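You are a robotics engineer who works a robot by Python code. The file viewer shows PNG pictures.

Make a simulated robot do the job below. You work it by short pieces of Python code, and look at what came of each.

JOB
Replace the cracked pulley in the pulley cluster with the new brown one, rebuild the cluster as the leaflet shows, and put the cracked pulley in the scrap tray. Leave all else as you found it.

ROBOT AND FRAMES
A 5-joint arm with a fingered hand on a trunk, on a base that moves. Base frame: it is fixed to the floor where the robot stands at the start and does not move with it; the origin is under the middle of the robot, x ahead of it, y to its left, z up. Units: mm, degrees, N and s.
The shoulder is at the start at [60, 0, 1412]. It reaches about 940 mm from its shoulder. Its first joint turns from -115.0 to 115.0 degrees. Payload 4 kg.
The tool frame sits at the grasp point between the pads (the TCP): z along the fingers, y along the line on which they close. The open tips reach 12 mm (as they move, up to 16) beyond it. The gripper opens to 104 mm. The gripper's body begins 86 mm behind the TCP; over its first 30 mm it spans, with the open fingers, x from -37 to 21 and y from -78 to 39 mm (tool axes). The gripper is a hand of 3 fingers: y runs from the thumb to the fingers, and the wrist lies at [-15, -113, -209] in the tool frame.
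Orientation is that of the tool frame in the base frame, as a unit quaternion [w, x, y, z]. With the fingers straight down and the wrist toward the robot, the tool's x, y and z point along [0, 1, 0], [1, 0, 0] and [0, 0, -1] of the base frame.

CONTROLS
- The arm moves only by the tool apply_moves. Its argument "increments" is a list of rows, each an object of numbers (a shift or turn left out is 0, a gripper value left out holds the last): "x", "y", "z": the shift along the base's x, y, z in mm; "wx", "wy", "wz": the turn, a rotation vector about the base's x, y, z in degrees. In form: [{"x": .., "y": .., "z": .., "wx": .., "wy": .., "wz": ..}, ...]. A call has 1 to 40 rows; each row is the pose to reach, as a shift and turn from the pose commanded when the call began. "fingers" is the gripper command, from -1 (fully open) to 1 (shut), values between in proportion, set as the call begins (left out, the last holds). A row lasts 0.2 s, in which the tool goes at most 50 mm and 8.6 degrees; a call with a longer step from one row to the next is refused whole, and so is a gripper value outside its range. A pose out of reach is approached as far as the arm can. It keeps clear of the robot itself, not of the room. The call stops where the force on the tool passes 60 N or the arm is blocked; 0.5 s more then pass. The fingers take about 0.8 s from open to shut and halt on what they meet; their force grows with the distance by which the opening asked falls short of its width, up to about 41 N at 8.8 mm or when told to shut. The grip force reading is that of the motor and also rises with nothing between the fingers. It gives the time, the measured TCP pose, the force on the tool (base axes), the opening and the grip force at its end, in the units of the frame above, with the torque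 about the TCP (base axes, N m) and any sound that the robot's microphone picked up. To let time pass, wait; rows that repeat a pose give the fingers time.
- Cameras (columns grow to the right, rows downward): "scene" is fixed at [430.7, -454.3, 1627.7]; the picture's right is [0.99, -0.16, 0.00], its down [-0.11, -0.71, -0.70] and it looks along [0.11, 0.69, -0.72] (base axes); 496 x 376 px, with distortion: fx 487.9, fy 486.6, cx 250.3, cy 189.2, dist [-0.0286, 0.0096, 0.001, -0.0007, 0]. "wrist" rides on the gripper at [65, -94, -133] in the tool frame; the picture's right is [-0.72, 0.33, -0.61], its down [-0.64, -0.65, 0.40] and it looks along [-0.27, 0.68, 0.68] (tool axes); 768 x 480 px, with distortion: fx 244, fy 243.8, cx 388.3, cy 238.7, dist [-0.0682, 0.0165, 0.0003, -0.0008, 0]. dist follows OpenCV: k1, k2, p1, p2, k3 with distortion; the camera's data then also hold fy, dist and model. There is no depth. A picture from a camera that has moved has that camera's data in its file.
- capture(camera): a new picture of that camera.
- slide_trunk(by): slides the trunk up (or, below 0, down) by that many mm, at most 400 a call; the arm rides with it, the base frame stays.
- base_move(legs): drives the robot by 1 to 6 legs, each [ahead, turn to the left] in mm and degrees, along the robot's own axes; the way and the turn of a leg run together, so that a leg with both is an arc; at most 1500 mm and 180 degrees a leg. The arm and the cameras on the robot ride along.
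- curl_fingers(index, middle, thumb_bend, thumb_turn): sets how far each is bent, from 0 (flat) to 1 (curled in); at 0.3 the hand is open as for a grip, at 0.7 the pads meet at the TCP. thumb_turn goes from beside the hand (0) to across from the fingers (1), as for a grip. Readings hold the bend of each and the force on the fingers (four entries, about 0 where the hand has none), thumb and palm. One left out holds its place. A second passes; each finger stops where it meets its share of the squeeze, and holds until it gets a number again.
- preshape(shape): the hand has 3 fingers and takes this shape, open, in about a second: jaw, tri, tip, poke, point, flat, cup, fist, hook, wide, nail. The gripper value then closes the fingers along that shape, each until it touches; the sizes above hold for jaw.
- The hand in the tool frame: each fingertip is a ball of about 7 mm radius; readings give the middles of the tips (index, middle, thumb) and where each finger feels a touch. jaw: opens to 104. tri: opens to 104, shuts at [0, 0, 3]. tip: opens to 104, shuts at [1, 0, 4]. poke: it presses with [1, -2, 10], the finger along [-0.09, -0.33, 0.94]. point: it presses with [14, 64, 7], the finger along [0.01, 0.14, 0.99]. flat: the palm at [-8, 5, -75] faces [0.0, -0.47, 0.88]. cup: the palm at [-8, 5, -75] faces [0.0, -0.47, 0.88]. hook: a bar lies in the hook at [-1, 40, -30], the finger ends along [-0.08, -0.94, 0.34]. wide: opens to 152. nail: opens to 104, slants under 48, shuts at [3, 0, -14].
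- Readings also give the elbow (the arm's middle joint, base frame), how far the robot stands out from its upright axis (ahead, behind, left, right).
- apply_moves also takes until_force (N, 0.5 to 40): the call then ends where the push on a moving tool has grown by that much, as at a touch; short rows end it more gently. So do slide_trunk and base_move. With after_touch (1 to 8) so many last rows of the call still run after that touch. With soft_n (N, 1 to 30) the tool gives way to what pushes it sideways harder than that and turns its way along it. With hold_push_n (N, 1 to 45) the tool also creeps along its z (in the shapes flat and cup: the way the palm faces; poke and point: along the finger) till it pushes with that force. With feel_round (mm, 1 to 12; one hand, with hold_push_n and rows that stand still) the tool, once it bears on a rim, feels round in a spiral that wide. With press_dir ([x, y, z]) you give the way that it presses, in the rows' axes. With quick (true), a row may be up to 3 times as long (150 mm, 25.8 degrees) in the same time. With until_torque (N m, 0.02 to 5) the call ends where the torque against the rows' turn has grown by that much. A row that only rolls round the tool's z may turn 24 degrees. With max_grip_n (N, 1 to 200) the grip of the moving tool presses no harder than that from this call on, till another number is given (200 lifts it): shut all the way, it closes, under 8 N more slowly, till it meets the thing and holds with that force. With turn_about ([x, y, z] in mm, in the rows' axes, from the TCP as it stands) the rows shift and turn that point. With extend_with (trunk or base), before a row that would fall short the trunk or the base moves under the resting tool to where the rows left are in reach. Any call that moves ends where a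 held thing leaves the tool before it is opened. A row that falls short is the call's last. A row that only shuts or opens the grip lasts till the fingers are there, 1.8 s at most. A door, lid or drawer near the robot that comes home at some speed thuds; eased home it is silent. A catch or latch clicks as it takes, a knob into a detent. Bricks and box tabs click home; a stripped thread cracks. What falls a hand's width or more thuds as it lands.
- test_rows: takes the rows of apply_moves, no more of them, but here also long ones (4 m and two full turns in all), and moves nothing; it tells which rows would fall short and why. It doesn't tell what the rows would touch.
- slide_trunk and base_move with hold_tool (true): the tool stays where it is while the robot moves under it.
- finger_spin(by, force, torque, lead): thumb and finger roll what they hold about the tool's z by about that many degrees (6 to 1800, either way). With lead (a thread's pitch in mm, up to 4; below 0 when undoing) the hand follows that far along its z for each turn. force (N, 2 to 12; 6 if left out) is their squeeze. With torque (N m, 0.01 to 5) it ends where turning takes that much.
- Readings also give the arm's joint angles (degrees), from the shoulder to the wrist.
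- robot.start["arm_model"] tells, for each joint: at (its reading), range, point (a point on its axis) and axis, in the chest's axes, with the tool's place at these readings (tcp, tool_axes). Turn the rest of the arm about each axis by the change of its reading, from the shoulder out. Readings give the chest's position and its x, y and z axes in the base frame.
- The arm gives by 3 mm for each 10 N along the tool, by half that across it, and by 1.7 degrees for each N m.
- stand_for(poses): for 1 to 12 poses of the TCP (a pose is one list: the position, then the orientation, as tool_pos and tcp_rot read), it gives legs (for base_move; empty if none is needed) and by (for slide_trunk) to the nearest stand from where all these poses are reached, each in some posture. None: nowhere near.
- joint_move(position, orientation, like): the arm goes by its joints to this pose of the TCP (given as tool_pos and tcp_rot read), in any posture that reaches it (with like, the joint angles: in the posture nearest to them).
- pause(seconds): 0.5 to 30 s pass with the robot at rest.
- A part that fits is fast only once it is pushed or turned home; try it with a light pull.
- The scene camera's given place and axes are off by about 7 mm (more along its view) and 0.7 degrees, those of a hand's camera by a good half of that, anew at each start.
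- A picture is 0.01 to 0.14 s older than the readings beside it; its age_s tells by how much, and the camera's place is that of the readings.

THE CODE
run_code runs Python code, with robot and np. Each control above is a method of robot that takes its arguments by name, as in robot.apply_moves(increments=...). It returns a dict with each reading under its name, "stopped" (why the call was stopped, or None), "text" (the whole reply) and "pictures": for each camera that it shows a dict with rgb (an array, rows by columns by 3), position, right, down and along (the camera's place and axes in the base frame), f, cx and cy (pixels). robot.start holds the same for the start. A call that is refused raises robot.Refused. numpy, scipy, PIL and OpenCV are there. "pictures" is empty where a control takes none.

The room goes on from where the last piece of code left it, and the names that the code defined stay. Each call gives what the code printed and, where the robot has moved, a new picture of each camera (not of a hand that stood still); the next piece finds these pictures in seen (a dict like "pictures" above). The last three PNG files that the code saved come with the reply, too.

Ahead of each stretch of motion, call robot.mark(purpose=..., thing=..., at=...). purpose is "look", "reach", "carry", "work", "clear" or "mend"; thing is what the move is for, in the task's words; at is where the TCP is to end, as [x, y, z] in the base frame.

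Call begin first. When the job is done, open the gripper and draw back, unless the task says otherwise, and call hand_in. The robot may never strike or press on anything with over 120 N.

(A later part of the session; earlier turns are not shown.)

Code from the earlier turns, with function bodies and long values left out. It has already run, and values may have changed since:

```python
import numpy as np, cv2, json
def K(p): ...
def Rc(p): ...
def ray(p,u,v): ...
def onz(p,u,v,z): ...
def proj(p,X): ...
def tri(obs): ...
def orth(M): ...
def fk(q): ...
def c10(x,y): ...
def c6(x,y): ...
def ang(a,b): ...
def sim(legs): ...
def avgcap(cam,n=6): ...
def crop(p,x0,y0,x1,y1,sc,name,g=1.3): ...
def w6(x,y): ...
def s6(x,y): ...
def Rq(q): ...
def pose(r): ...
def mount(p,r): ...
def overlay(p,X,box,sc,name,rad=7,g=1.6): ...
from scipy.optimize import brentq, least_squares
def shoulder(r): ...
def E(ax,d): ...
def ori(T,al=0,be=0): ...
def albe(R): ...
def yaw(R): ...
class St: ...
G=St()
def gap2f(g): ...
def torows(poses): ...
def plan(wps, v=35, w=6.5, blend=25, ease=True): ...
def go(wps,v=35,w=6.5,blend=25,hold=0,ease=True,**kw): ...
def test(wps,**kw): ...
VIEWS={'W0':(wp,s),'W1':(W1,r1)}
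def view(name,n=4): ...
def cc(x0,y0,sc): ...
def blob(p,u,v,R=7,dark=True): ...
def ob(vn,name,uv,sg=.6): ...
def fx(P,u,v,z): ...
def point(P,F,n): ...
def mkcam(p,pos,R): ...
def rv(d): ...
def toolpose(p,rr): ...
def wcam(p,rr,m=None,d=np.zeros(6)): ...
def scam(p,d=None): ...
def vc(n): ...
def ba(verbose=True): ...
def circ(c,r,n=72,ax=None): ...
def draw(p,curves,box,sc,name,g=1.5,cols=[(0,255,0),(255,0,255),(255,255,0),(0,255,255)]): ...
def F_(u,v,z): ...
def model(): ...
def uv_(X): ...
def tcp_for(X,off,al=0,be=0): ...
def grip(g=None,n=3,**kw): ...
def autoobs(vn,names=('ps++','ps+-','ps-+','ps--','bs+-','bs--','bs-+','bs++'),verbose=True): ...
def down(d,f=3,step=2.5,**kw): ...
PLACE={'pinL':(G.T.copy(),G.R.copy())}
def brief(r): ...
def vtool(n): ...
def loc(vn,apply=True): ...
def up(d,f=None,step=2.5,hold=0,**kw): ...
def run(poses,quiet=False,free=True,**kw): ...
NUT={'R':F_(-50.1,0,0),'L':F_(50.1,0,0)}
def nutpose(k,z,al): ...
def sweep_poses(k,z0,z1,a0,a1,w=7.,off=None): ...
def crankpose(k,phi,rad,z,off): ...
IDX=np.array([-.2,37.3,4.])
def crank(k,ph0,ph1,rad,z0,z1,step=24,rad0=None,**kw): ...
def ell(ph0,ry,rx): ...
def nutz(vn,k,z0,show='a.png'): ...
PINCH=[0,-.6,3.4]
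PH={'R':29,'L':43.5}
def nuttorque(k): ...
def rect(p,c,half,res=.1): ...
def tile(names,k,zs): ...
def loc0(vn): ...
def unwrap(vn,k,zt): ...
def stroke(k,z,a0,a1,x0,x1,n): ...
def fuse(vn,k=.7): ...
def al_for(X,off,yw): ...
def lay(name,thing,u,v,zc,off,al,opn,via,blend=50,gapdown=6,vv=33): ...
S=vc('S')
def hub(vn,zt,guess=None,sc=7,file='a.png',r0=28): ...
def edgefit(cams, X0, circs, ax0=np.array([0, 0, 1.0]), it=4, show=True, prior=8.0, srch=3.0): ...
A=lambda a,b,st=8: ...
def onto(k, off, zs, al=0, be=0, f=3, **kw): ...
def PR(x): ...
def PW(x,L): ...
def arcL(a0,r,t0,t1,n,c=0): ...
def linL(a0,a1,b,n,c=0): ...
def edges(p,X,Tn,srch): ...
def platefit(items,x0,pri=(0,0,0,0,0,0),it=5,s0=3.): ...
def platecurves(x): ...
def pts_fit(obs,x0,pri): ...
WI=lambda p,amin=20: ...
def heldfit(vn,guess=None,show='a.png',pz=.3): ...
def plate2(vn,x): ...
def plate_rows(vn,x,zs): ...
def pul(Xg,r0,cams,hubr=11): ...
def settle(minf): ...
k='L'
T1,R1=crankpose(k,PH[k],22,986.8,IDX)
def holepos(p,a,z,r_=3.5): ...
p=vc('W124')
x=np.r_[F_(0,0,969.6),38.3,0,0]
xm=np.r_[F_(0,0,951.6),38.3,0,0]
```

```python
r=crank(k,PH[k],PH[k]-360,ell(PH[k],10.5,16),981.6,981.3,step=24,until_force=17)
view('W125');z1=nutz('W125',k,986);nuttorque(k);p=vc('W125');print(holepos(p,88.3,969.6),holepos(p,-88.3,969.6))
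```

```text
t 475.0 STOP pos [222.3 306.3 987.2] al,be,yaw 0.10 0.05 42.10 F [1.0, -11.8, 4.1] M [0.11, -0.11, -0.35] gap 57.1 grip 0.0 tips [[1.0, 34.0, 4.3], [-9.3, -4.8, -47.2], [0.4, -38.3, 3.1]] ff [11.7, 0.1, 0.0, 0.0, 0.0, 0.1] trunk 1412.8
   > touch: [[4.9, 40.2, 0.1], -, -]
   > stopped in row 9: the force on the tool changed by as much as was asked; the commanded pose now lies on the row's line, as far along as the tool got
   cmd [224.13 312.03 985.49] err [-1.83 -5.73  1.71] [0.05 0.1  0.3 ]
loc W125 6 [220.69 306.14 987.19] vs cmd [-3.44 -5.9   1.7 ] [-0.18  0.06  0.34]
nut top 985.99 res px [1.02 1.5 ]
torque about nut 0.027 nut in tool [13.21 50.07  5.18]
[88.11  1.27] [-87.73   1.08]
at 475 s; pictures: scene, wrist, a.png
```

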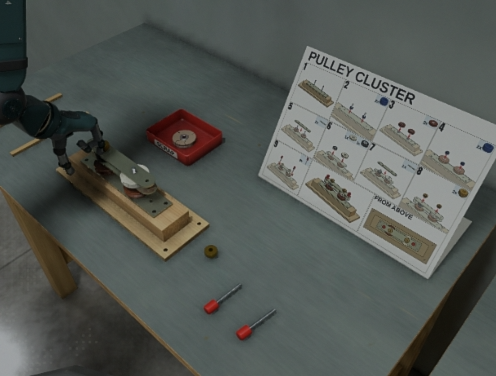

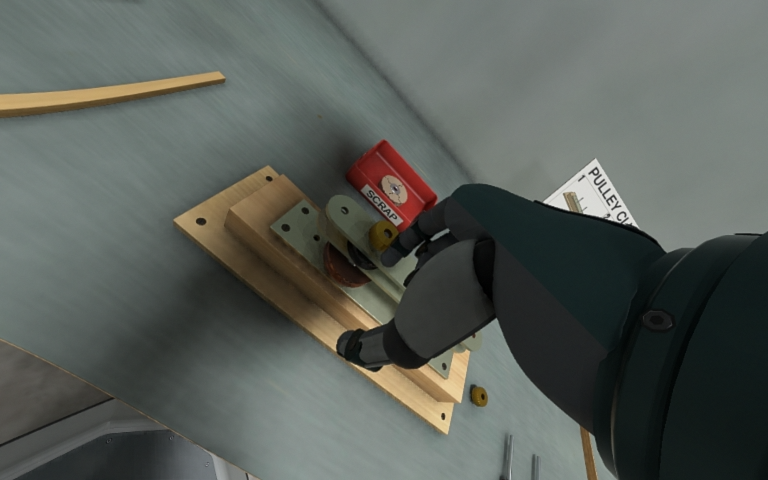

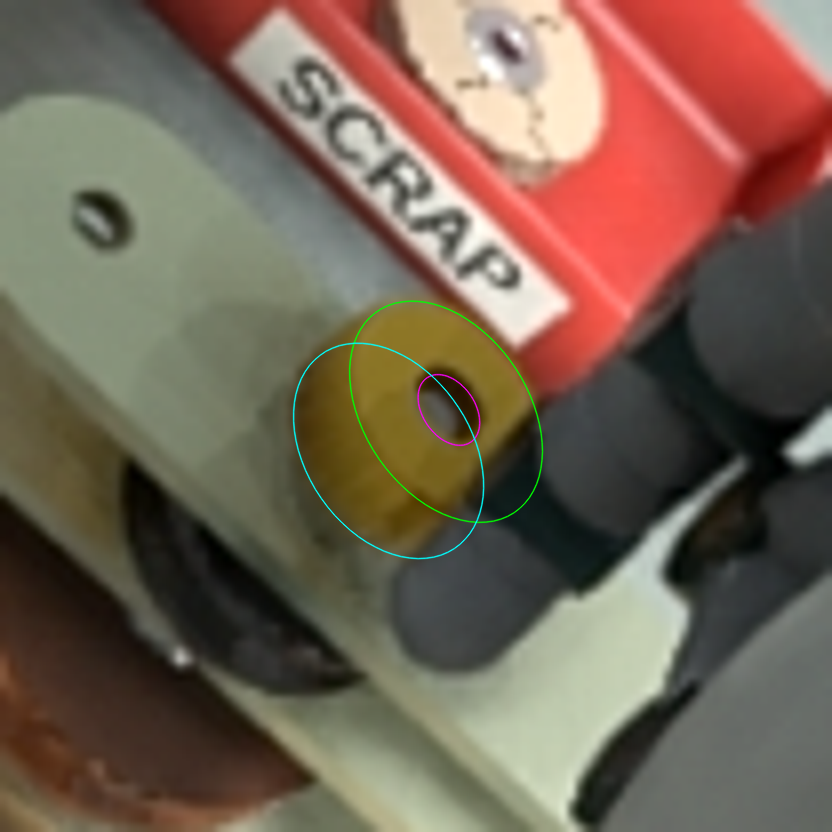

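```python
a0=-20
tg=np.array(tcp_for(NUT[k]+[0,0,981.6],PINCH,a0));print(tg)
robot.mark(purpose='reach',thing='brass nut',at=tg[:3].tolist())
Tq=G.T.copy()
r=go([np.r_[Tq+[0,-9,3],0,0],np.r_[Tq+[2,-8,20],-3,0],tg+[0,0,20,0,0],tg],v=16,w=5,blend=8)
r=grip(None,n=2,max_grip_n=25);settle(20)
view('W126');loc0('W126');T,R=vtool('W126');print('nut in tool',R.T@(NUT[k]+[0,0,981.6]-T));nuttorque(k)
crop(VIEWS['W126'][0],310,225,450,365,6,'a.png',1.6)
```

```text
[249.68 350.62 984.79 -20.     0.  ]
t 478.2  pos [246.1 348.  985.1] al,be,yaw -20.31 0.95 72.42 F [-0.3, -0.8, -0.1] M [-0.01, -0.01, -0.02] gap 62.3 grip 0.1 tips [[0.4, 37.2, 3.7], [-9.3, -4.8, -47.2], [0.4, -38.3, 3.1]] ff [0.0, 0.1, 0.1, 0.0, 0.0, 0.0] trunk 1413.1
   cmd [248.96 350.1  984.86] err [-2.86 -2.1   0.24] [-0.8   0.    1.04]
t 481.1  pos [246.  348.3 984.8] al,be,yaw -20.22 1.08 72.40 F [0.0, 1.1, 0.2] M [0.03, 0.02, -0.01] gap 21.2 grip 14.9 tips [[0.3, 19.0, 3.9], [-8.5, -3.8, -53.9], [0.5, -14.6, 2.5]] ff [11.5, 0.1, 0.0, 0.0, 10.7, 0.1] trunk 1413.1
   > mean force: [0.01, 0.44, -0.23]
   > touch: [[-0.1, 15.3, 3.9], -, [-1.0, -9.0, 3.5]]
   cmd [248.96 350.1  984.86] err [-2.96 -1.8  -0.06] [-0.89  0.13  1.02]
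t 481.6  pos [244.  349.2 984.3] al,be,yaw -20.22 1.10 72.51 F [-0.1, 1.5, 0.2] M [0.01, 0.03, 0.05] gap 20.2 grip 21.7 tips [[-0.4, 19.1, 3.8], [-7.8, -2.9, -58.6], [0.5, -14.6, 2.5]] ff [14.4, 0.1, 0.1, 0.1, 12.8, 0.0] trunk 1413.0
   > mean force: [-1.01, 1.19, -0.1]
   > touch: [[-1.0, 15.9, 4.1], -, [-1.7, -10.1, 2.8]]
loc W126 4 [244.38 349.03 984.91] vs cmd [0.45 0.41 0.36] [ 0.   -0.   -0.04]
nut in tool [-4.23  2.55  5.05]
torque about nut 0.043 nut in tool [-2.76  2.75  3.95]
at 482 s; pictures: scene, wrist, a.png
```

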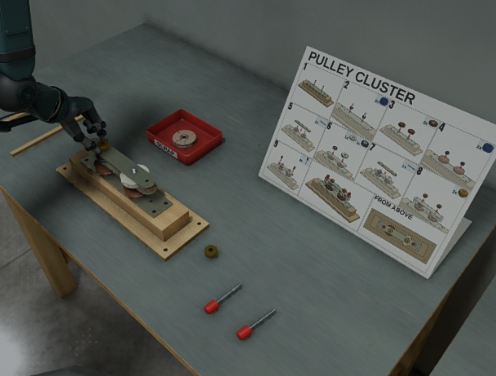

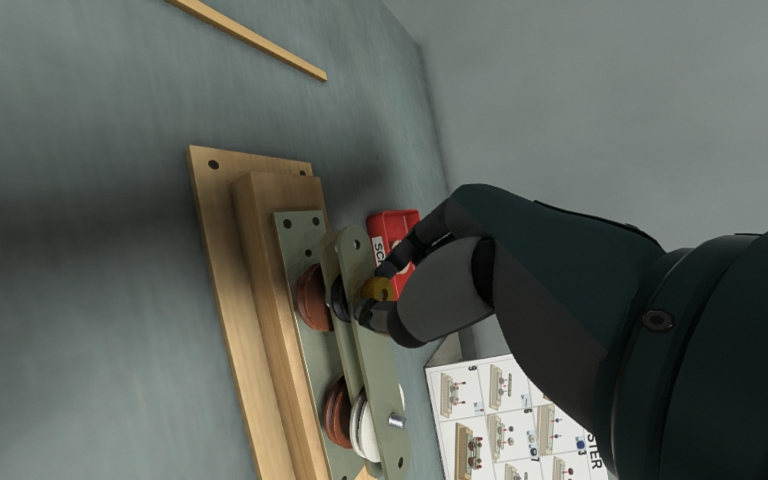

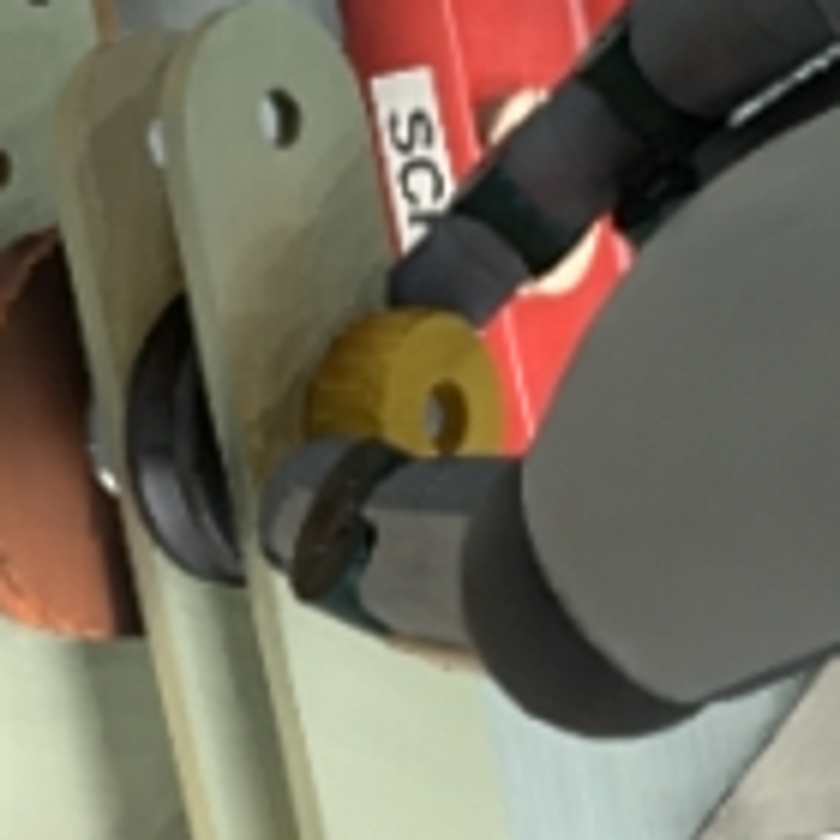

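```python
G.T,G.R=(T+np.array(pose(G.r)[0]))/2*.6+.4*np.array([246.,348.2,984.9]),R.copy();print(G.T)
robot.mark(purpose='mend',thing='brass nut',at=tg[:3].tolist())
r=run([(G.T.copy(),G.R.copy()),(G.T*.5+tg[:3]*.5,ori(tg[:3],a0,.5)),(tg[:3].copy(),ori(tg[:3],a0))],free=False,fingers=gap2f(32))
view('W127');fuse('W127');T,R=vtool('W127');print('nut in tool',R.T@(NUT[k]+[0,0,981.6]-T))
```

```text
[244.91 348.75 984.72]
t 483.1  pos [250.7 350.7 984.4] al,be,yaw -20.14 -0.28 71.35 F [0.5, -1.0, 0.3] M [-0.02, -0.01, 0.0] gap 33.2 grip 0.0 tips [[0.0, 23.7, 4.2], [-8.7, -3.9, -48.2], [-0.3, -23.1, 3.1]] ff [0.0, 0.0, 0.0, 0.0, 0.1, 0.0] trunk 1413.1
   cmd [249.68 350.62 984.79] err [ 1.02  0.08 -0.39] [ 0.22 -0.22  0.23]
loc W127 4 [249.27 350.98 985.  ] vs cmd [-0.81  0.74 -0.06] [-0.01  0.03 -0.  ]
nut in tool [-0.39 -0.82  3.77]
at 483 s; pictures: scene, wrist
```

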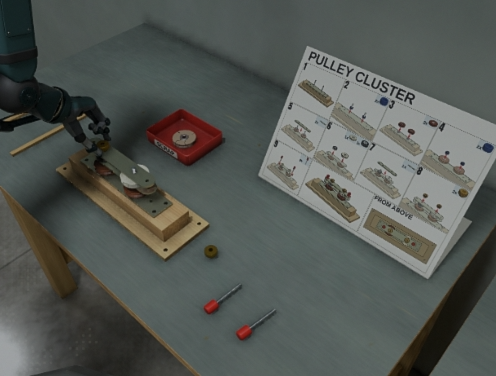

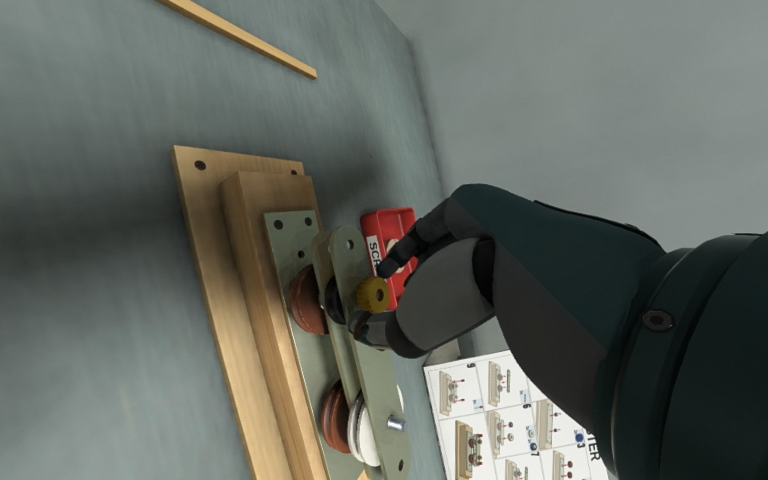

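```python
robot.mark(purpose='work',thing='brass nut',at=list(tcp_for(NUT[k]+[0,0,981.6],PINCH,15)[:3]))
r=grip(None,n=2,max_grip_n=25);settle(20);view('W128');nuttorque(k)
r=run(sweep_poses(k,981.6,981.6,-20,0,w=5.),free=False)
view('W129');loc0('W129');T,R=vtool('W129');print('nut in tool',R.T@(NUT[k]+[0,0,981.6]-T));nuttorque(k)
p=vc('W129');print(holepos(p,88.3,969.6),holepos(p,-88.3,969.6))
crop(VIEWS['W129'][0],310,225,450,365,6,'a.png',1.6)
```

```text
t 484.8  pos [249.2 352.4 984.7] al,be,yaw -20.18 -0.17 71.32 F [-3.5, 1.7, 0.6] M [0.01, -0.02, -0.07] gap 21.1 grip 24.8 tips [[2.1, 16.0, 4.9], [-8.8, -4.3, -54.7], [0.6, -18.0, 2.6]] ff [17.8, 0.0, 0.1, 0.0, 17.7, 0.1] trunk 1413.0
   > mean force: [-1.23, -0.05, -0.05]
   > touch: [[1.6, 12.2, 4.0], -, [0.3, -13.2, 2.8]]
   cmd [249.39 350.87 984.94] err [-0.19  1.53 -0.24] [ 0.07 -0.11  0.11]
torque about nut -0.063 nut in tool [-1.12 -2.15  3.28]
t 486.7  pos [251.1 351.8 984.3] al,be,yaw 0.02 -0.62 43.59 F [-1.0, -0.4, -0.8] M [-0.01, -0.03, 0.14] gap 19.6 grip 24.5 tips [[1.6, 15.2, 2.8], [-8.9, -3.1, -58.8], [-3.6, -17.9, 2.5]] ff [23.4, 0.0, 0.0, 0.1, 23.9, 0.0] trunk 1413.1
   > touch: [[2.6, 11.2, 3.3], -, [-2.5, -13.8, 2.5]]
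   cmd [251.02 350.09 985.  ] err [ 0.08  1.71 -0.7 ] [ 0.44 -0.44  0.04]
loc W129 5 [250.69 351.17 984.67] vs cmd [ 0.16 -0.34  0.39] [-0.02  0.01 -0.02]
nut in tool [-1.01 -1.13  3.06]
torque about nut 0.142 nut in tool [-1.18 -1.86  2.28]
[88.24  0.56] [-88.78   0.79]
at 487 s; pictures: scene, wrist, a.png
```

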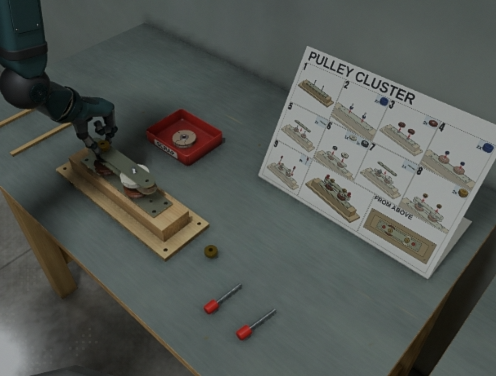

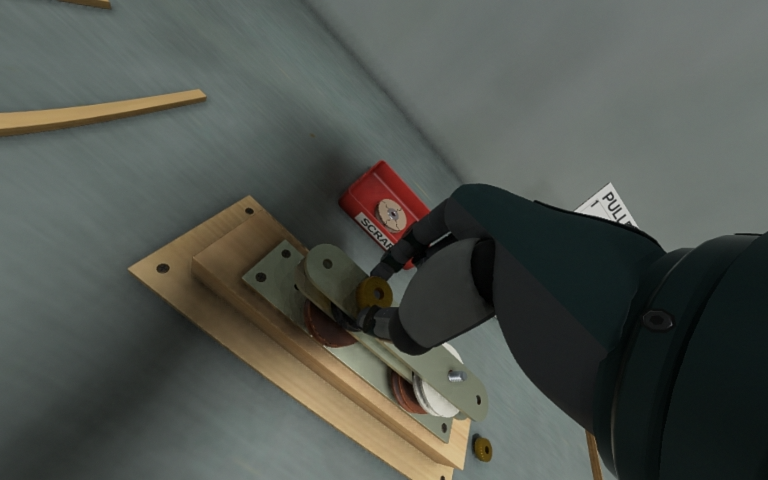

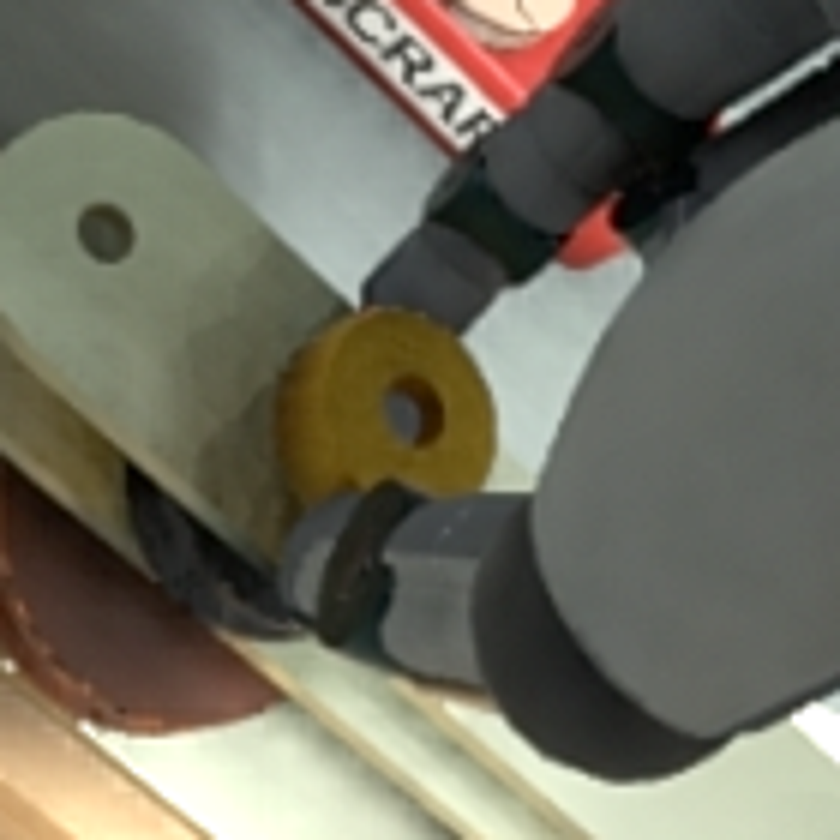

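```python
r=run(sweep_poses(k,981.6,981.6,0,10,w=5.),free=False);nuttorque(k)
r=run(sweep_poses(k,981.6,981.6,10,20,w=5.),free=False)
view('W130');loc0('W130');T,R=vtool('W130');print('nut in tool',R.T@(NUT[k]+[0,0,981.6]-T));nuttorque(k)
p=vc('W130');print(holepos(p,88.3,969.6),holepos(p,-88.3,969.6))
crop(VIEWS['W130'][0],310,225,450,365,6,'a.png',1.6)
```

```text
t 488.0  pos [250.9 351.5 984.3] al,be,yaw 10.17 -0.60 29.66 F [-0.7, -3.0, 0.3] M [-0.08, -0.02, 0.25] gap 19.5 grip 25.0 tips [[2.1, 14.8, 4.0], [-8.9, -3.1, -58.8], [-3.6, -17.9, 2.5]] ff [24.2, 0.0, 0.1, 0.0, 26.6, 0.0] trunk 1413.1
   > touch: [[1.4, 11.8, 2.7], -, [-2.2, -13.8, 3.0]]
   cmd [251.39 349.45 984.95] err [-0.49  2.05 -0.65] [ 0.44 -0.43  0.55]
torque about nut 0.250 nut in tool [-1.81 -1.2   2.  ]
t 489.5 STOP pos [260.4 356.4 985. ] al,be,yaw 19.37 -1.00 17.90 F [6.2, 6.8, -1.6] M [0.0, -0.03, 0.01] gap 9.9 grip 25.3 tips [[2.1, 5.4, 2.4], [-8.9, -3.1, -58.8], [10.5, 8.3, -6.6]] ff [22.7, 0.0, 0.1, 0.0, 0.0, 0.1] trunk 1412.6
   > touch: [[4.4, 6.3, -1.8], -, -]
   > stopped in row 4: the held thing left the tool; the commanded pose is now the measured one
   cmd [260.4 356.4 985. ] err [0. 0. 0.] [0. 0. 0.]
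loc W130 6 [260.11 355.94 984.87] vs cmd [ 0.19  0.39 -0.07] [-0.   -0.03  0.05]
nut in tool [ -3.88 -11.05   1.92]
torque about nut 0.035 nut in tool [ -4.12 -11.46   1.52]
[88.14  0.72] None
at 490 s; pictures: scene, wrist, a.png
```

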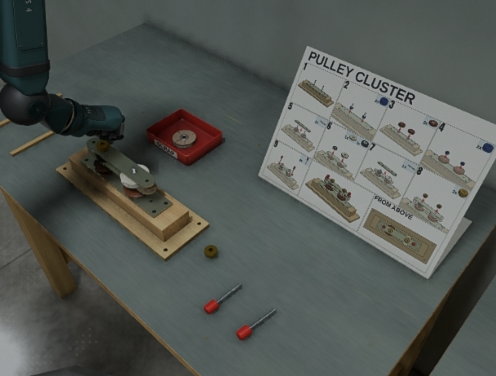

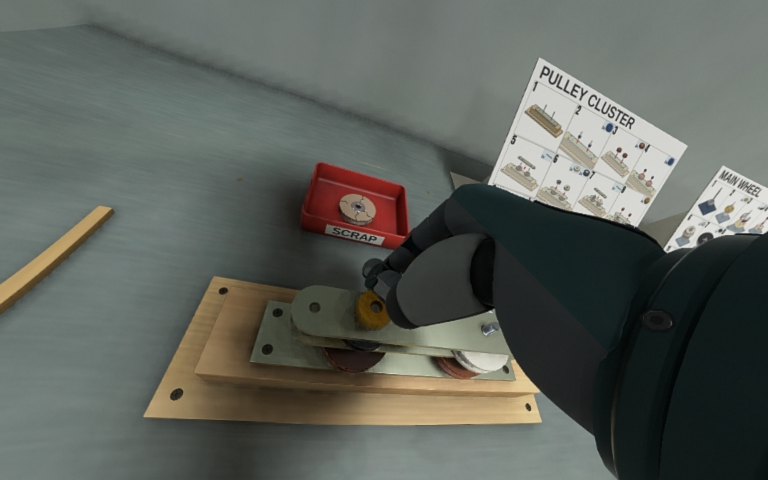

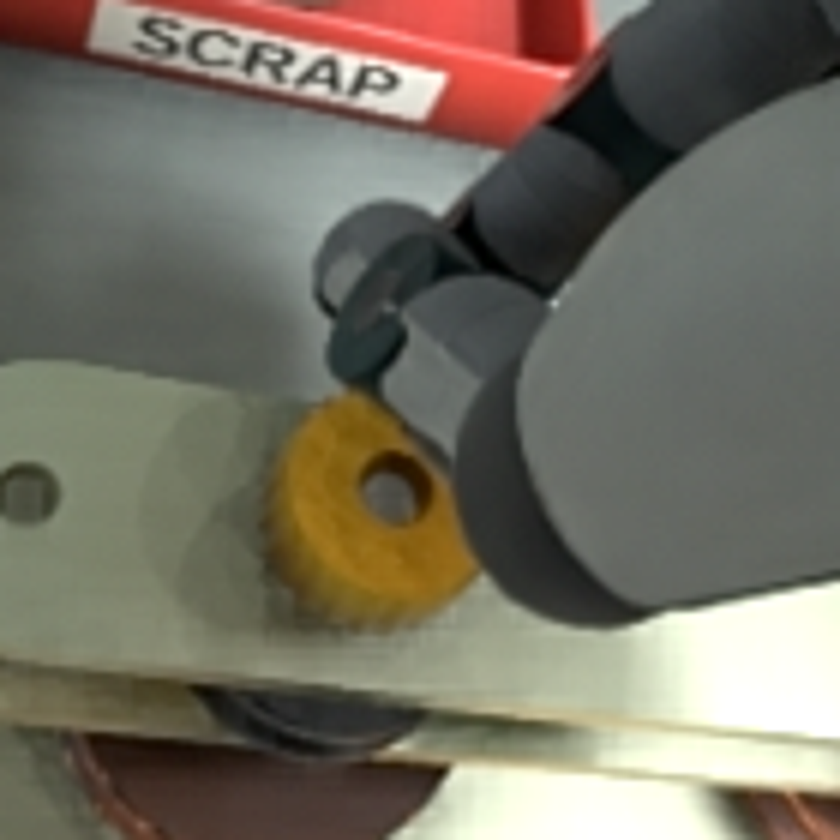

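```python
T0,R0=PLACE['nutR'];Xn=np.r_[(T0+R0@[.2,-3.3,3.6])[:2],875.6]
p=vc('W118');print(Xn,onz(p,395,420.5,875.6))
Xn=onz(p,395,420.5,875.6)*.5+Xn*.5
tg=np.array(tcp_for(np.r_[Xn[:2],870.3],[.2,-1.2,3.4],0));print(tg)
robot.mark(purpose='clear',thing='brass nut',at=(G.T+[0,0,30]).tolist())
Tq=G.T.copy();ab=albe(G.R)
r=run([(Tq+[1,1,6],G.R.copy()),(Tq+[2,2,16],G.R.copy())],free=True,fingers=gap2f(42))
robot.mark(purpose='reach',thing='brass nut',at=tg[:3].tolist())
r=go([np.r_[Tq+[10,-5,38],15,0],[400,200,1010,3,0],tg+[0,0,80,0,0],tg+[0,0,30,0,0]],blend=30,v=36,max_grip_n=10)
view('W131');p=vc('W131');u,v=proj(p,Xn)[0]
draw(p,[circ(Xn,12.5),circ(Xn,4.4),circ(Xn-[0,0,10],12.5)],(u-40,v-40,u+40,v+40),11,'a.png',1.5)
S['rgb']=avgcap('scene',8)['rgb'];crop(S,70,120,180,210,9,'b.png',1.5)
```

```text
[442.44 127.54 875.6 ] [441.37 126.22 875.6 ]
[443.12 126.79 873.7    0.     0.  ]
t 491.1  pos [ 258.8  357.  1001.9] al,be,yaw 19.33 -0.75 17.95 F [0.3, -0.7, -0.4] M [0.0, -0.02, -0.01] gap 42.5 grip 0.0 tips [[0.0, 28.7, 3.8], [-8.0, -3.4, -47.6], [-0.1, -29.4, 2.9]] ff [0.1, 0.1, 0.1, 0.0, 0.0, 0.0] trunk 1412.3
   cmd [ 261.68  358.12 1001.18] err [-2.88 -1.12  0.72] [-0.09  0.18  0.03]
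t 494.0  pos [440.6 126.1 902.2] al,be,yaw 0.09 0.24 5.43 F [0.2, -0.2, 0.2] M [0.01, 0.0, -0.03] gap 42.5 grip 0.1 tips [[0.0, 28.7, 3.8], [-8.0, -3.4, -47.6], [-0.1, -29.4, 2.9]] ff [0.1, 0.1, 0.1, 0.0, 0.0, 0.1] trunk 1412.3
   cmd [442.62 126.65 903.4 ] err [-2.02 -0.55 -1.2 ] [0.06 0.2  0.  ]
at 494 s; pictures: scene, wrist, a.png, b.png
```

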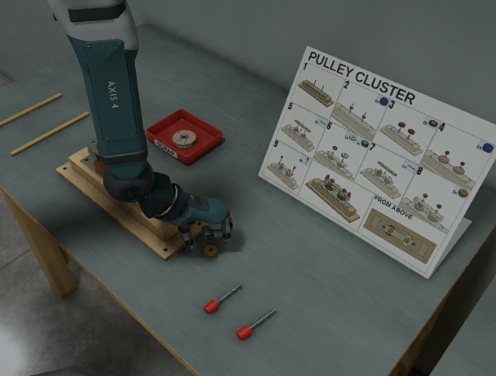

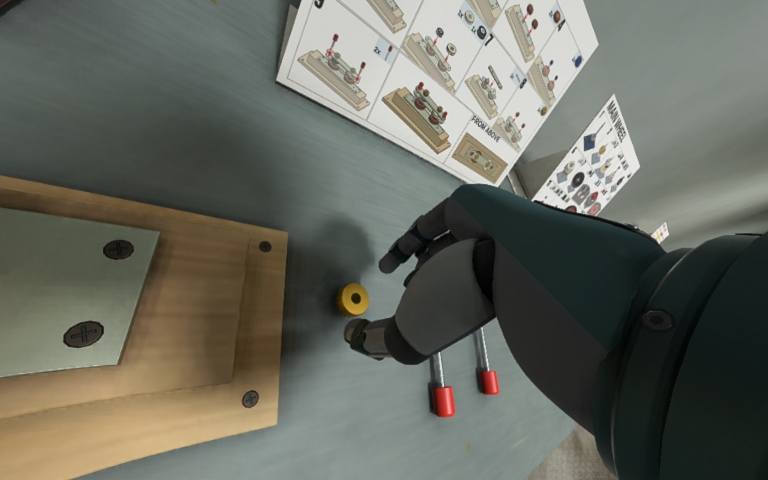

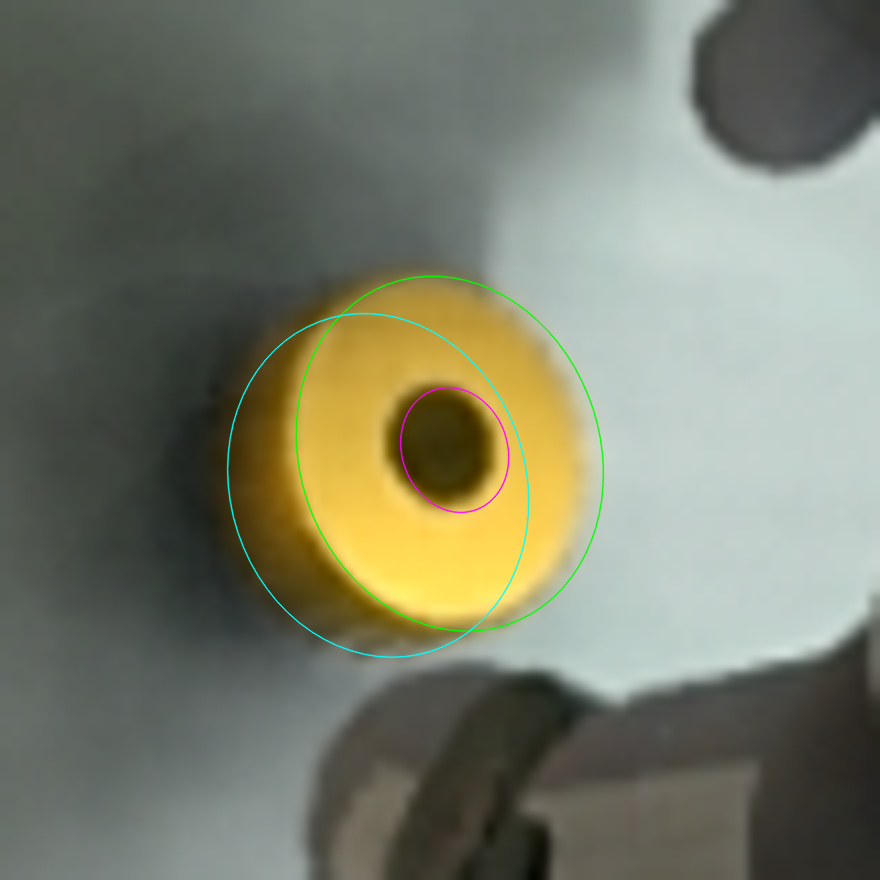

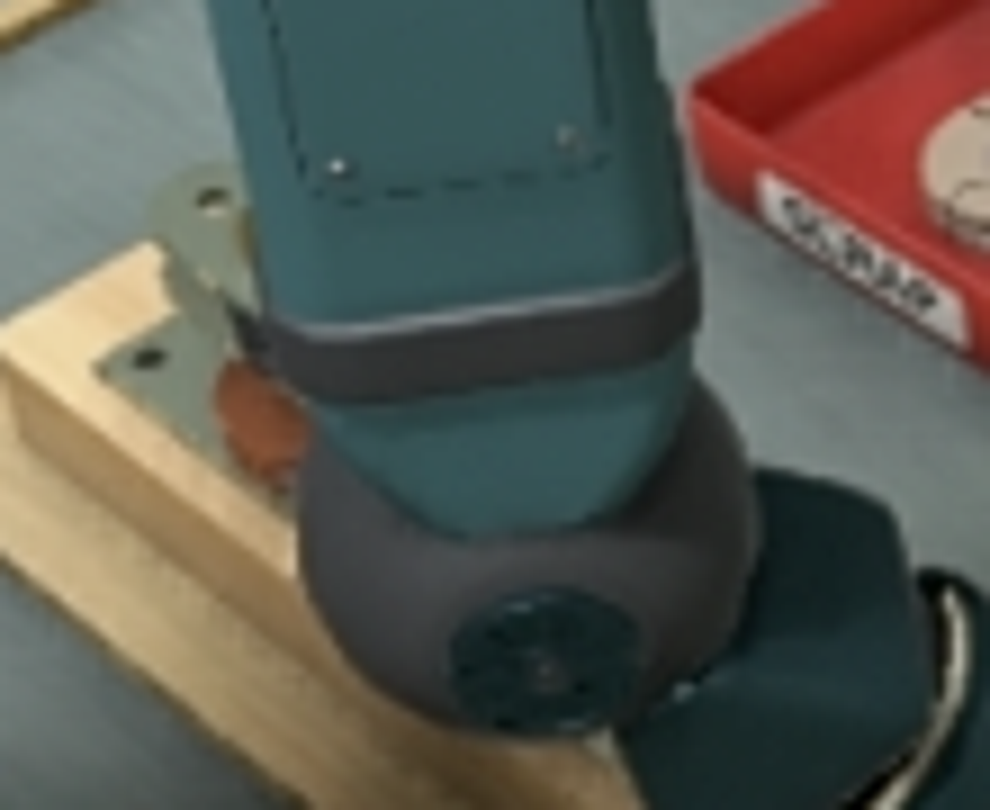

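```python
h=cc(int(u-40),int(v-40),11)(441,444);T,R=vtool('W131')
X=onz(p,*h,875.4);rel=R.T@(X-T);print(X,rel,T,G.T)
G.T=G.T*.3+T*.7;Xn=G.T+R@rel
tg=np.array(tcp_for(np.r_[Xn[:2],870.3],[.3,-1.0,3.4],0));print(tg)
robot.mark(purpose='reach',thing='brass nut',at=tg[:3].tolist())
r=go([tg+[0,0,14,0,0],tg],v=11)
view('W132');p=vc('W132');T,R=vtool('W132');X=T+R@[.2,-1.2,-1.8];u,v=proj(p,X)[0]
draw(p,[circ(X,12.5),circ(X,4.4),circ(X-[0,0,10],12.5)],(u-45,v-45,u+45,v+45),10,'a.png',1.5)
```

```text
[441.57 127.88 875.4 ] [ 1.67  1.65 27.06] [440.18 126.08 902.46] [442.62 126.65 903.4 ]
[443.33 127.85 873.7    0.     0.  ]
t 495.3  pos [442.  127.6 873.6] al,be,yaw 0.09 0.24 5.43 F [-0.1, 0.7, 0.5] M [0.0, 0.0, -0.01] gap 42.5 grip 0.0 tips [[0.0, 28.7, 3.8], [-8.0, -3.4, -47.6], [-0.1, -29.4, 2.9]] ff [0.0, 0.0, 0.0, 0.1, 0.0, 0.1] trunk 1412.3
   cmd [443.06 127.8  873.68] err [-1.06 -0.2  -0.08] [ 0.06  0.2  -0.1 ]
at 495 s; pictures: scene, wrist, a.png
```

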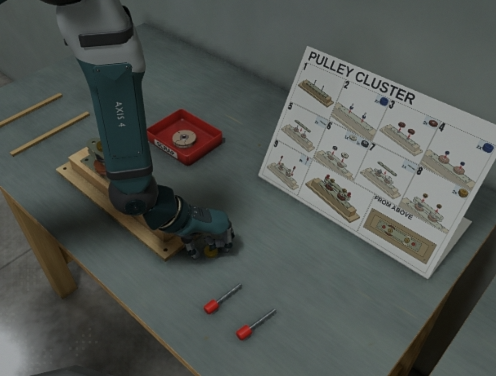

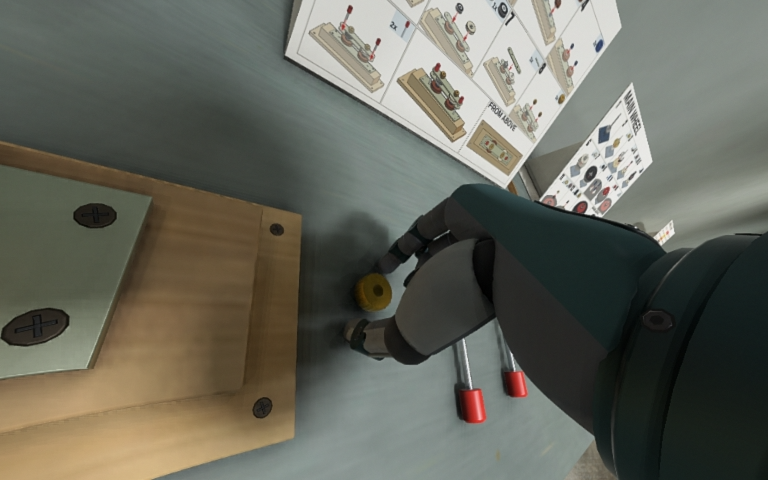

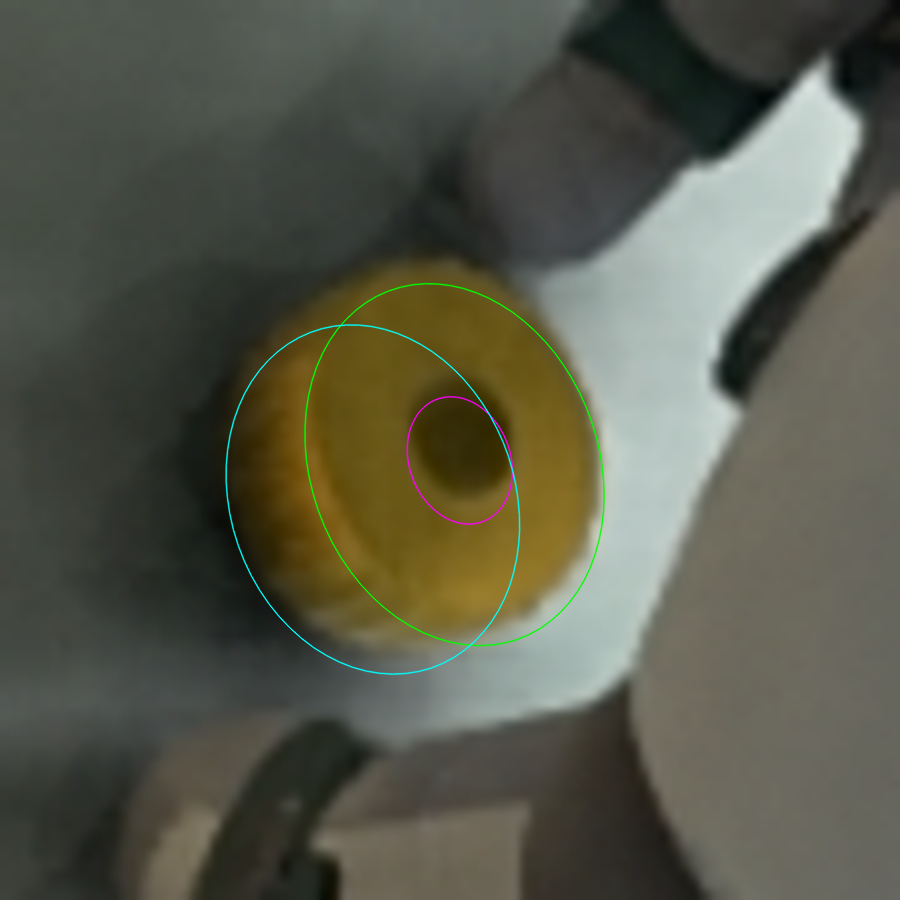

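```python
r=grip(None,n=2,max_grip_n=10)
if settle(7):
    view('W133');k='R'
    OFFN=np.array([.9,-.3,14.])
    tg=np.array(tcp_for(NUT['R']+[0,0,983.3+5],OFFN,0));print(tg)
    robot.mark(purpose='carry',thing='brass nut',at=[tg[0],tg[1],989])
    r=go([np.r_[G.T+[0,0,60],0,0],[410,165,1015,0,0],tg+[0,0,20,0,0],tg],blend=40,v=35)
    view('W134');fuse('W134');print(G.T,albe(G.R))
    p=vc('W134');T,R=vtool('W134');X=T+R@[.9,-.3,-2];u,v=proj(p,X)[0]
    draw(p,[circ(X,12.5),circ(X,4.4),circ(X-[0,0,10],12.5)],(u-45,v-45,u+45,v+45),10,'a.png',1.8)
    S['rgb']=avgcap('scene',8)['rgb'];us,vs=proj(S,X)[0]
    draw(S,[circ(X,12.5),circ(X,4.4),circ(X-[0,0,10],12.5),circ(NUT['R']+[0,0,983.3],4)],(us-20,vs-20,us+20,vs+25),20,'b.png',2.)
```

```text
t 497.2  pos [442.1 127.5 873.8] al,be,yaw 0.01 0.16 5.43 F [1.0, 0.1, -0.2] M [0.02, 0.0, 0.01] gap 19.3 grip 9.9 tips [[-0.1, 15.4, 4.4], [-7.3, -2.9, -53.6], [0.0, -19.9, 2.7]] ff [9.6, 0.0, 0.0, 0.0, 9.7, 0.0] trunk 1412.3
   > mean force: [0.12, 0.07, 0.2]
   > touch: [[0.4, 10.6, 4.0], -, [-0.3, -15.0, 2.8]]
   cmd [443.06 127.8  873.68] err [-0.96 -0.3   0.12] [-0.02  0.11 -0.1 ]
[ 313.38  270.4  1002.3     0.      0.  ]
t 499.8  pos [ 314.2  270.8 1004. ] al,be,yaw 0.10 0.06 28.82 F [0.1, 0.1, -0.3] M [-0.01, -0.02, 0.0] gap 17.7 grip 10.4 tips [[-0.1, 15.4, 4.4], [-8.3, -2.3, -57.7], [0.0, -19.9, 2.7]] ff [9.2, 0.1, 0.0, 0.1, 9.3, 0.0] trunk 1412.3
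   > touch: [[-0.6, 9.7, 3.6], -, [-0.5, -15.7, 3.4]]
   cmd [ 313.55  270.48 1002.64] err [0.65 0.32 1.36] [ 0.05  0.08 -0.  ]
loc W134 3 [ 314.11  269.71 1003.96] vs cmd [-0.2   0.21  0.04] [0.01 0.01 0.04]
[ 313.94  269.94 1003.57] (np.float64(-0.040024899350370964), np.float64(0.03006590092204524))
at 500 s; pictures: scene, wrist, a.png, b.png
```

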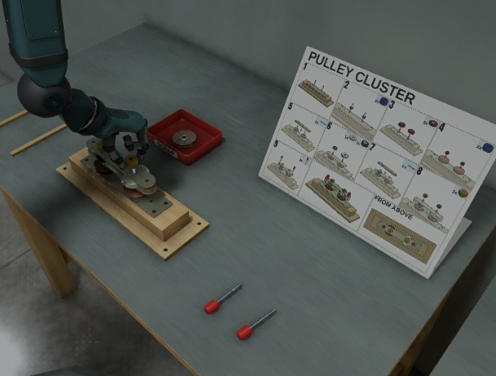

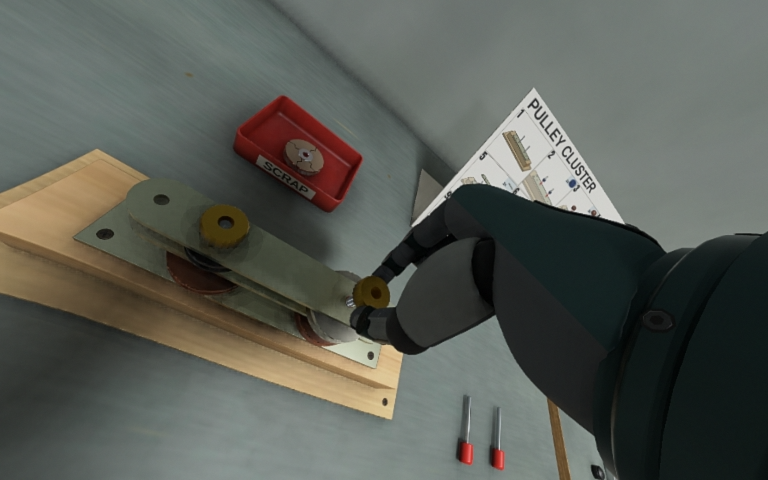

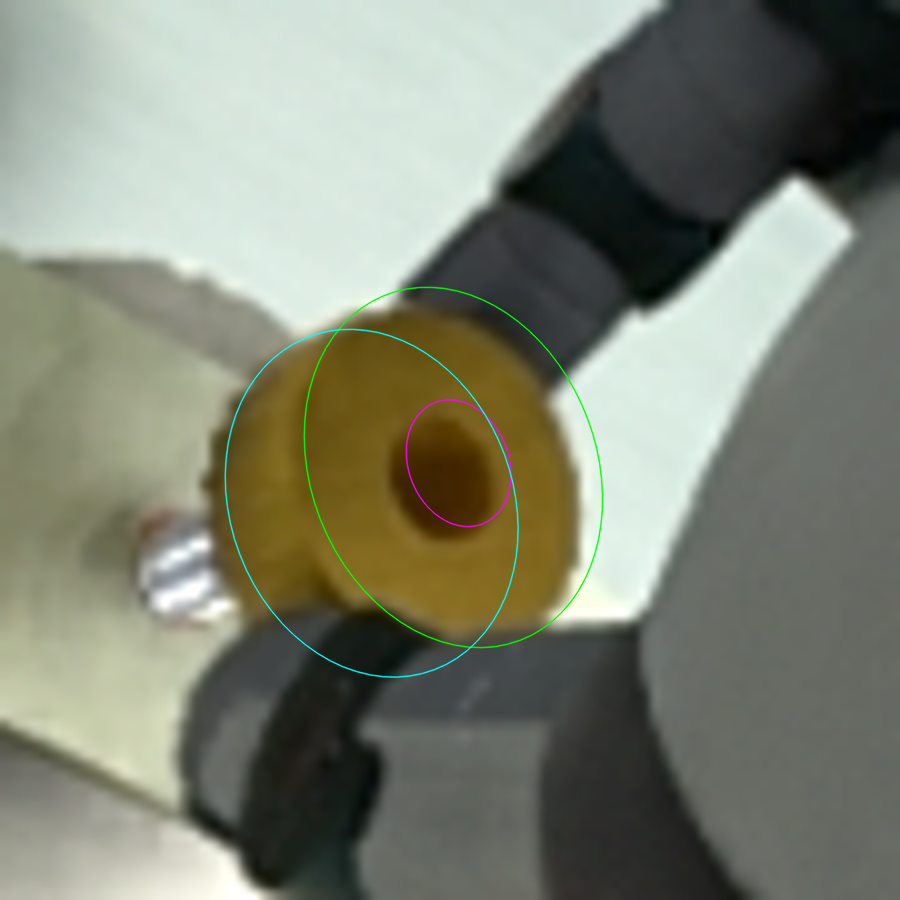

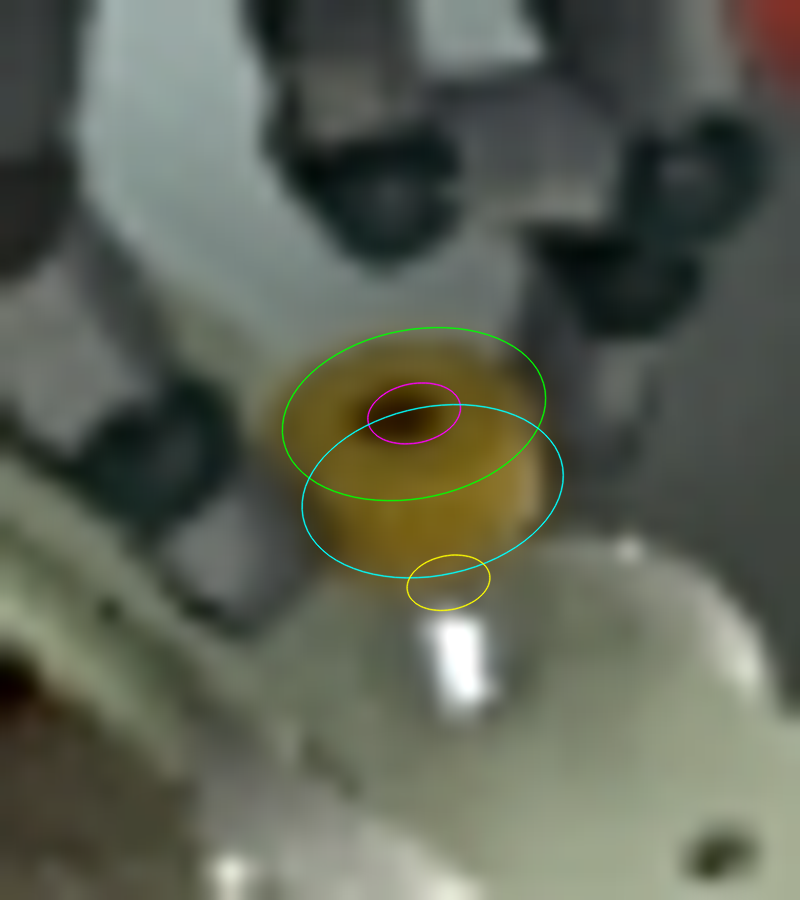

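```python
h=cc(int(u-45),int(v-45),10)(443,479);hs=cc(int(us-20),int(vs-20),20)(400,417)
X,e=tri([(p,*h),(S,*hs)]);print(X,e,R.T@(X-T),NUT['R'])
yw=yaw(R)
X1,ax,M=edgefit([p,S],X,[(0,4.3,0,A(0,360,15)),(0,12.5,0,A(-110,-15,8)+A(60,130,8)),(0,12.5,-10,A(60,130,8)),(1,4.3,0,A(0,360,30))],prior=4)
print('in tool',R.T@(X1-T),R.T@ax, 'bottom',R.T@(X1-16*ax-T))
u1,v1=proj(p,X1)[0];draw(p,[circ(X1,12.5,ax=ax),circ(X1,4.3,ax=ax),circ(X1-ax*10,12.5,ax=ax)],(u1-35,v1-35,u1+35,v1+35),12,'a.png',2.2)
print(nutz('W134','L',986,show='b.png'),holepos(p,88.3,969.6))
```

```text
[ 311.94  270.05 1005.71] [0.2, 0.2] [ 1.34 -1.74 -1.75] [312.69 271.04   0.  ]
centre [ 311.56  269.96 1005.88] axis [ 0.06 -0.01  1.  ] tilt 3.5 rms 0.40 68
in tool [ 1.44 -2.12 -1.92] [-0.04  0.05 -1.  ] bottom [ 2.1  -2.85 14.05]
loc W134 3 [ 314.1   269.73 1003.91] vs cmd [ 0.15 -0.22  0.34] [-0.05 -0.02  0.03]
nut top 986.73 res px [0.37 0.11]
986.7325906318381 [88.22  0.81]
at 500 s; pictures: a.png, b.png
```

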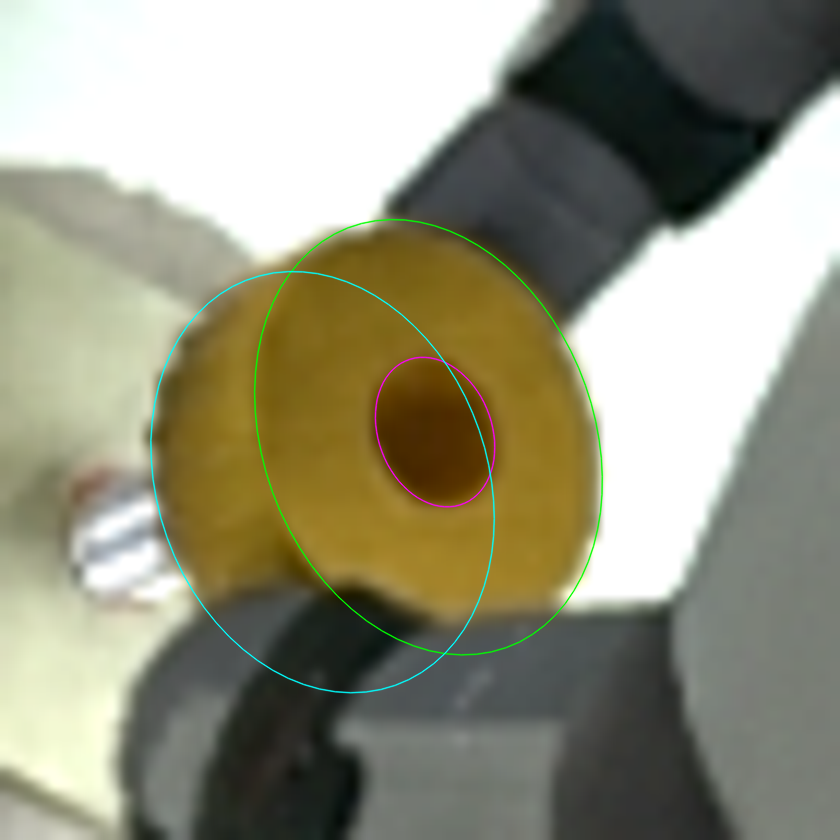

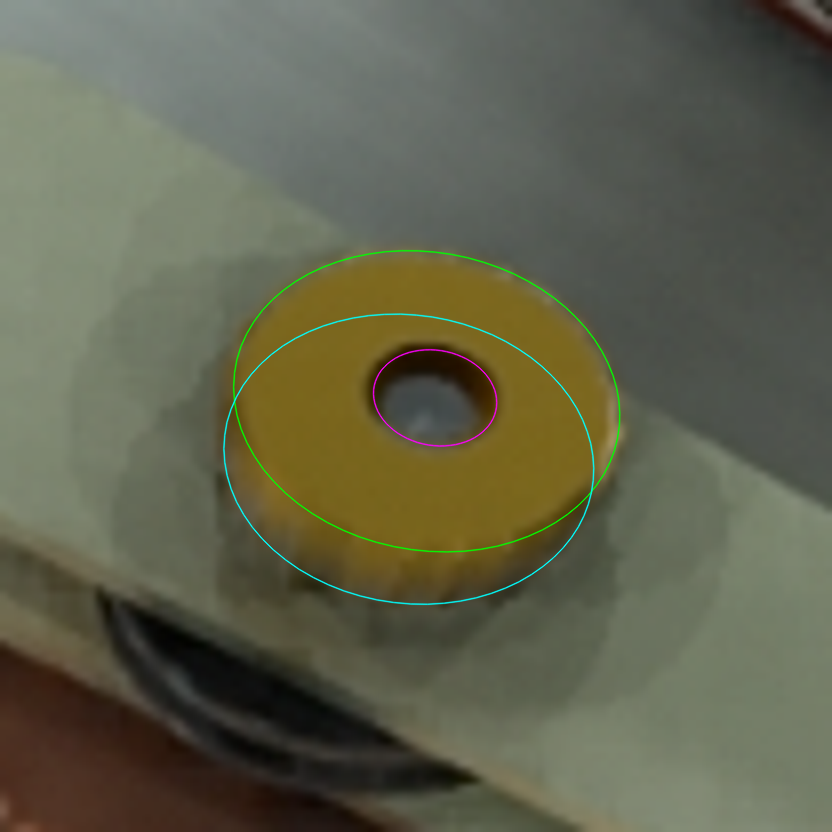

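```python
for vn in ('W22','W25','W31'):
    try: print(vn,vtool(vn)[0]);nutz(vn,'L',986,show=None)
    except Exception as e: print(e)
OFFN=np.array([1.65,-2.15,14.1])
robot.mark(purpose='carry',thing='brass nut',at=[315.3,270.6,989])
r=onto('R',OFFN,[988,986,984.4,983.1,981.9,980.5,979,977.5,976,974.5,973,972],f=3)
view('W135');fuse('W135');print(G.T+G.R@OFFN)
p=vc('W135');T,R=vtool('W135');X=T+R@[1.4,-1.9,-1.9];u,v=proj(p,X)[0];print(X)
draw(p,[circ(X,12.5),circ(X,4.4),circ(X-[0,0,10],12.5)],(u-45,v-45,u+45,v+45),10,'a.png',1.8)
```

```text
W22 [312.79 268.9  982.88]
loc W22 1 [280.77 269.71 937.63] vs cmd [-33.17  -0.23 -65.93] [ 22.99   3.22 -24.66]
attempt to get argmax of an empty sequence
W25 [299.37 263.17 986.87]
loc W25 2 [299.52 263.65 986.79] vs cmd [-14.43  -6.29 -16.78] [ 0.   -0.03  0.16]
nut top 986.55 res px [0.22 0.09]
W31 [313.97 271.23 989.24]
loc W31 3 [313.97 271.07 989.59] vs cmd [  0.03   1.13 -13.98] [ 0.14 -0.12  0.1 ]
nut top 986.5 res px [0.02 0.01]
t 502.4 STOP pos [314.2 270.4 989.9] al,be,yaw 0.10 0.06 28.82 F [0.9, -0.4, -3.3] M [0.0, 0.0, -0.01] gap 16.5 grip 9.8 tips [[-0.2, 15.8, 5.4], [-8.3, -2.3, -57.7], [1.3, -19.0, 3.3]] ff [9.7, 0.0, 0.0, 0.0, 9.2, 0.0] trunk 1412.2
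   > touch: [[-0.2, 10.7, 4.1], -, [0.9, -13.8, 2.9]]
   > stopped in row 10: the force on the tool changed by as much as was asked; the commanded pose now lies on the row's line, as far along as the tool got
   cmd [315.37 270.63 989.9 ] err [-1.17 -0.23  0.  ] [0.06 0.1  0.11]
loc W135 3 [314.51 270.2  990.71] vs cmd [0.47 0.41 0.7 ] [ 0.01 -0.02  0.02]
[312.08 270.73 976.37]
[312.17 270.51 992.61]
at 502 s; pictures: scene, wrist, a.png
```

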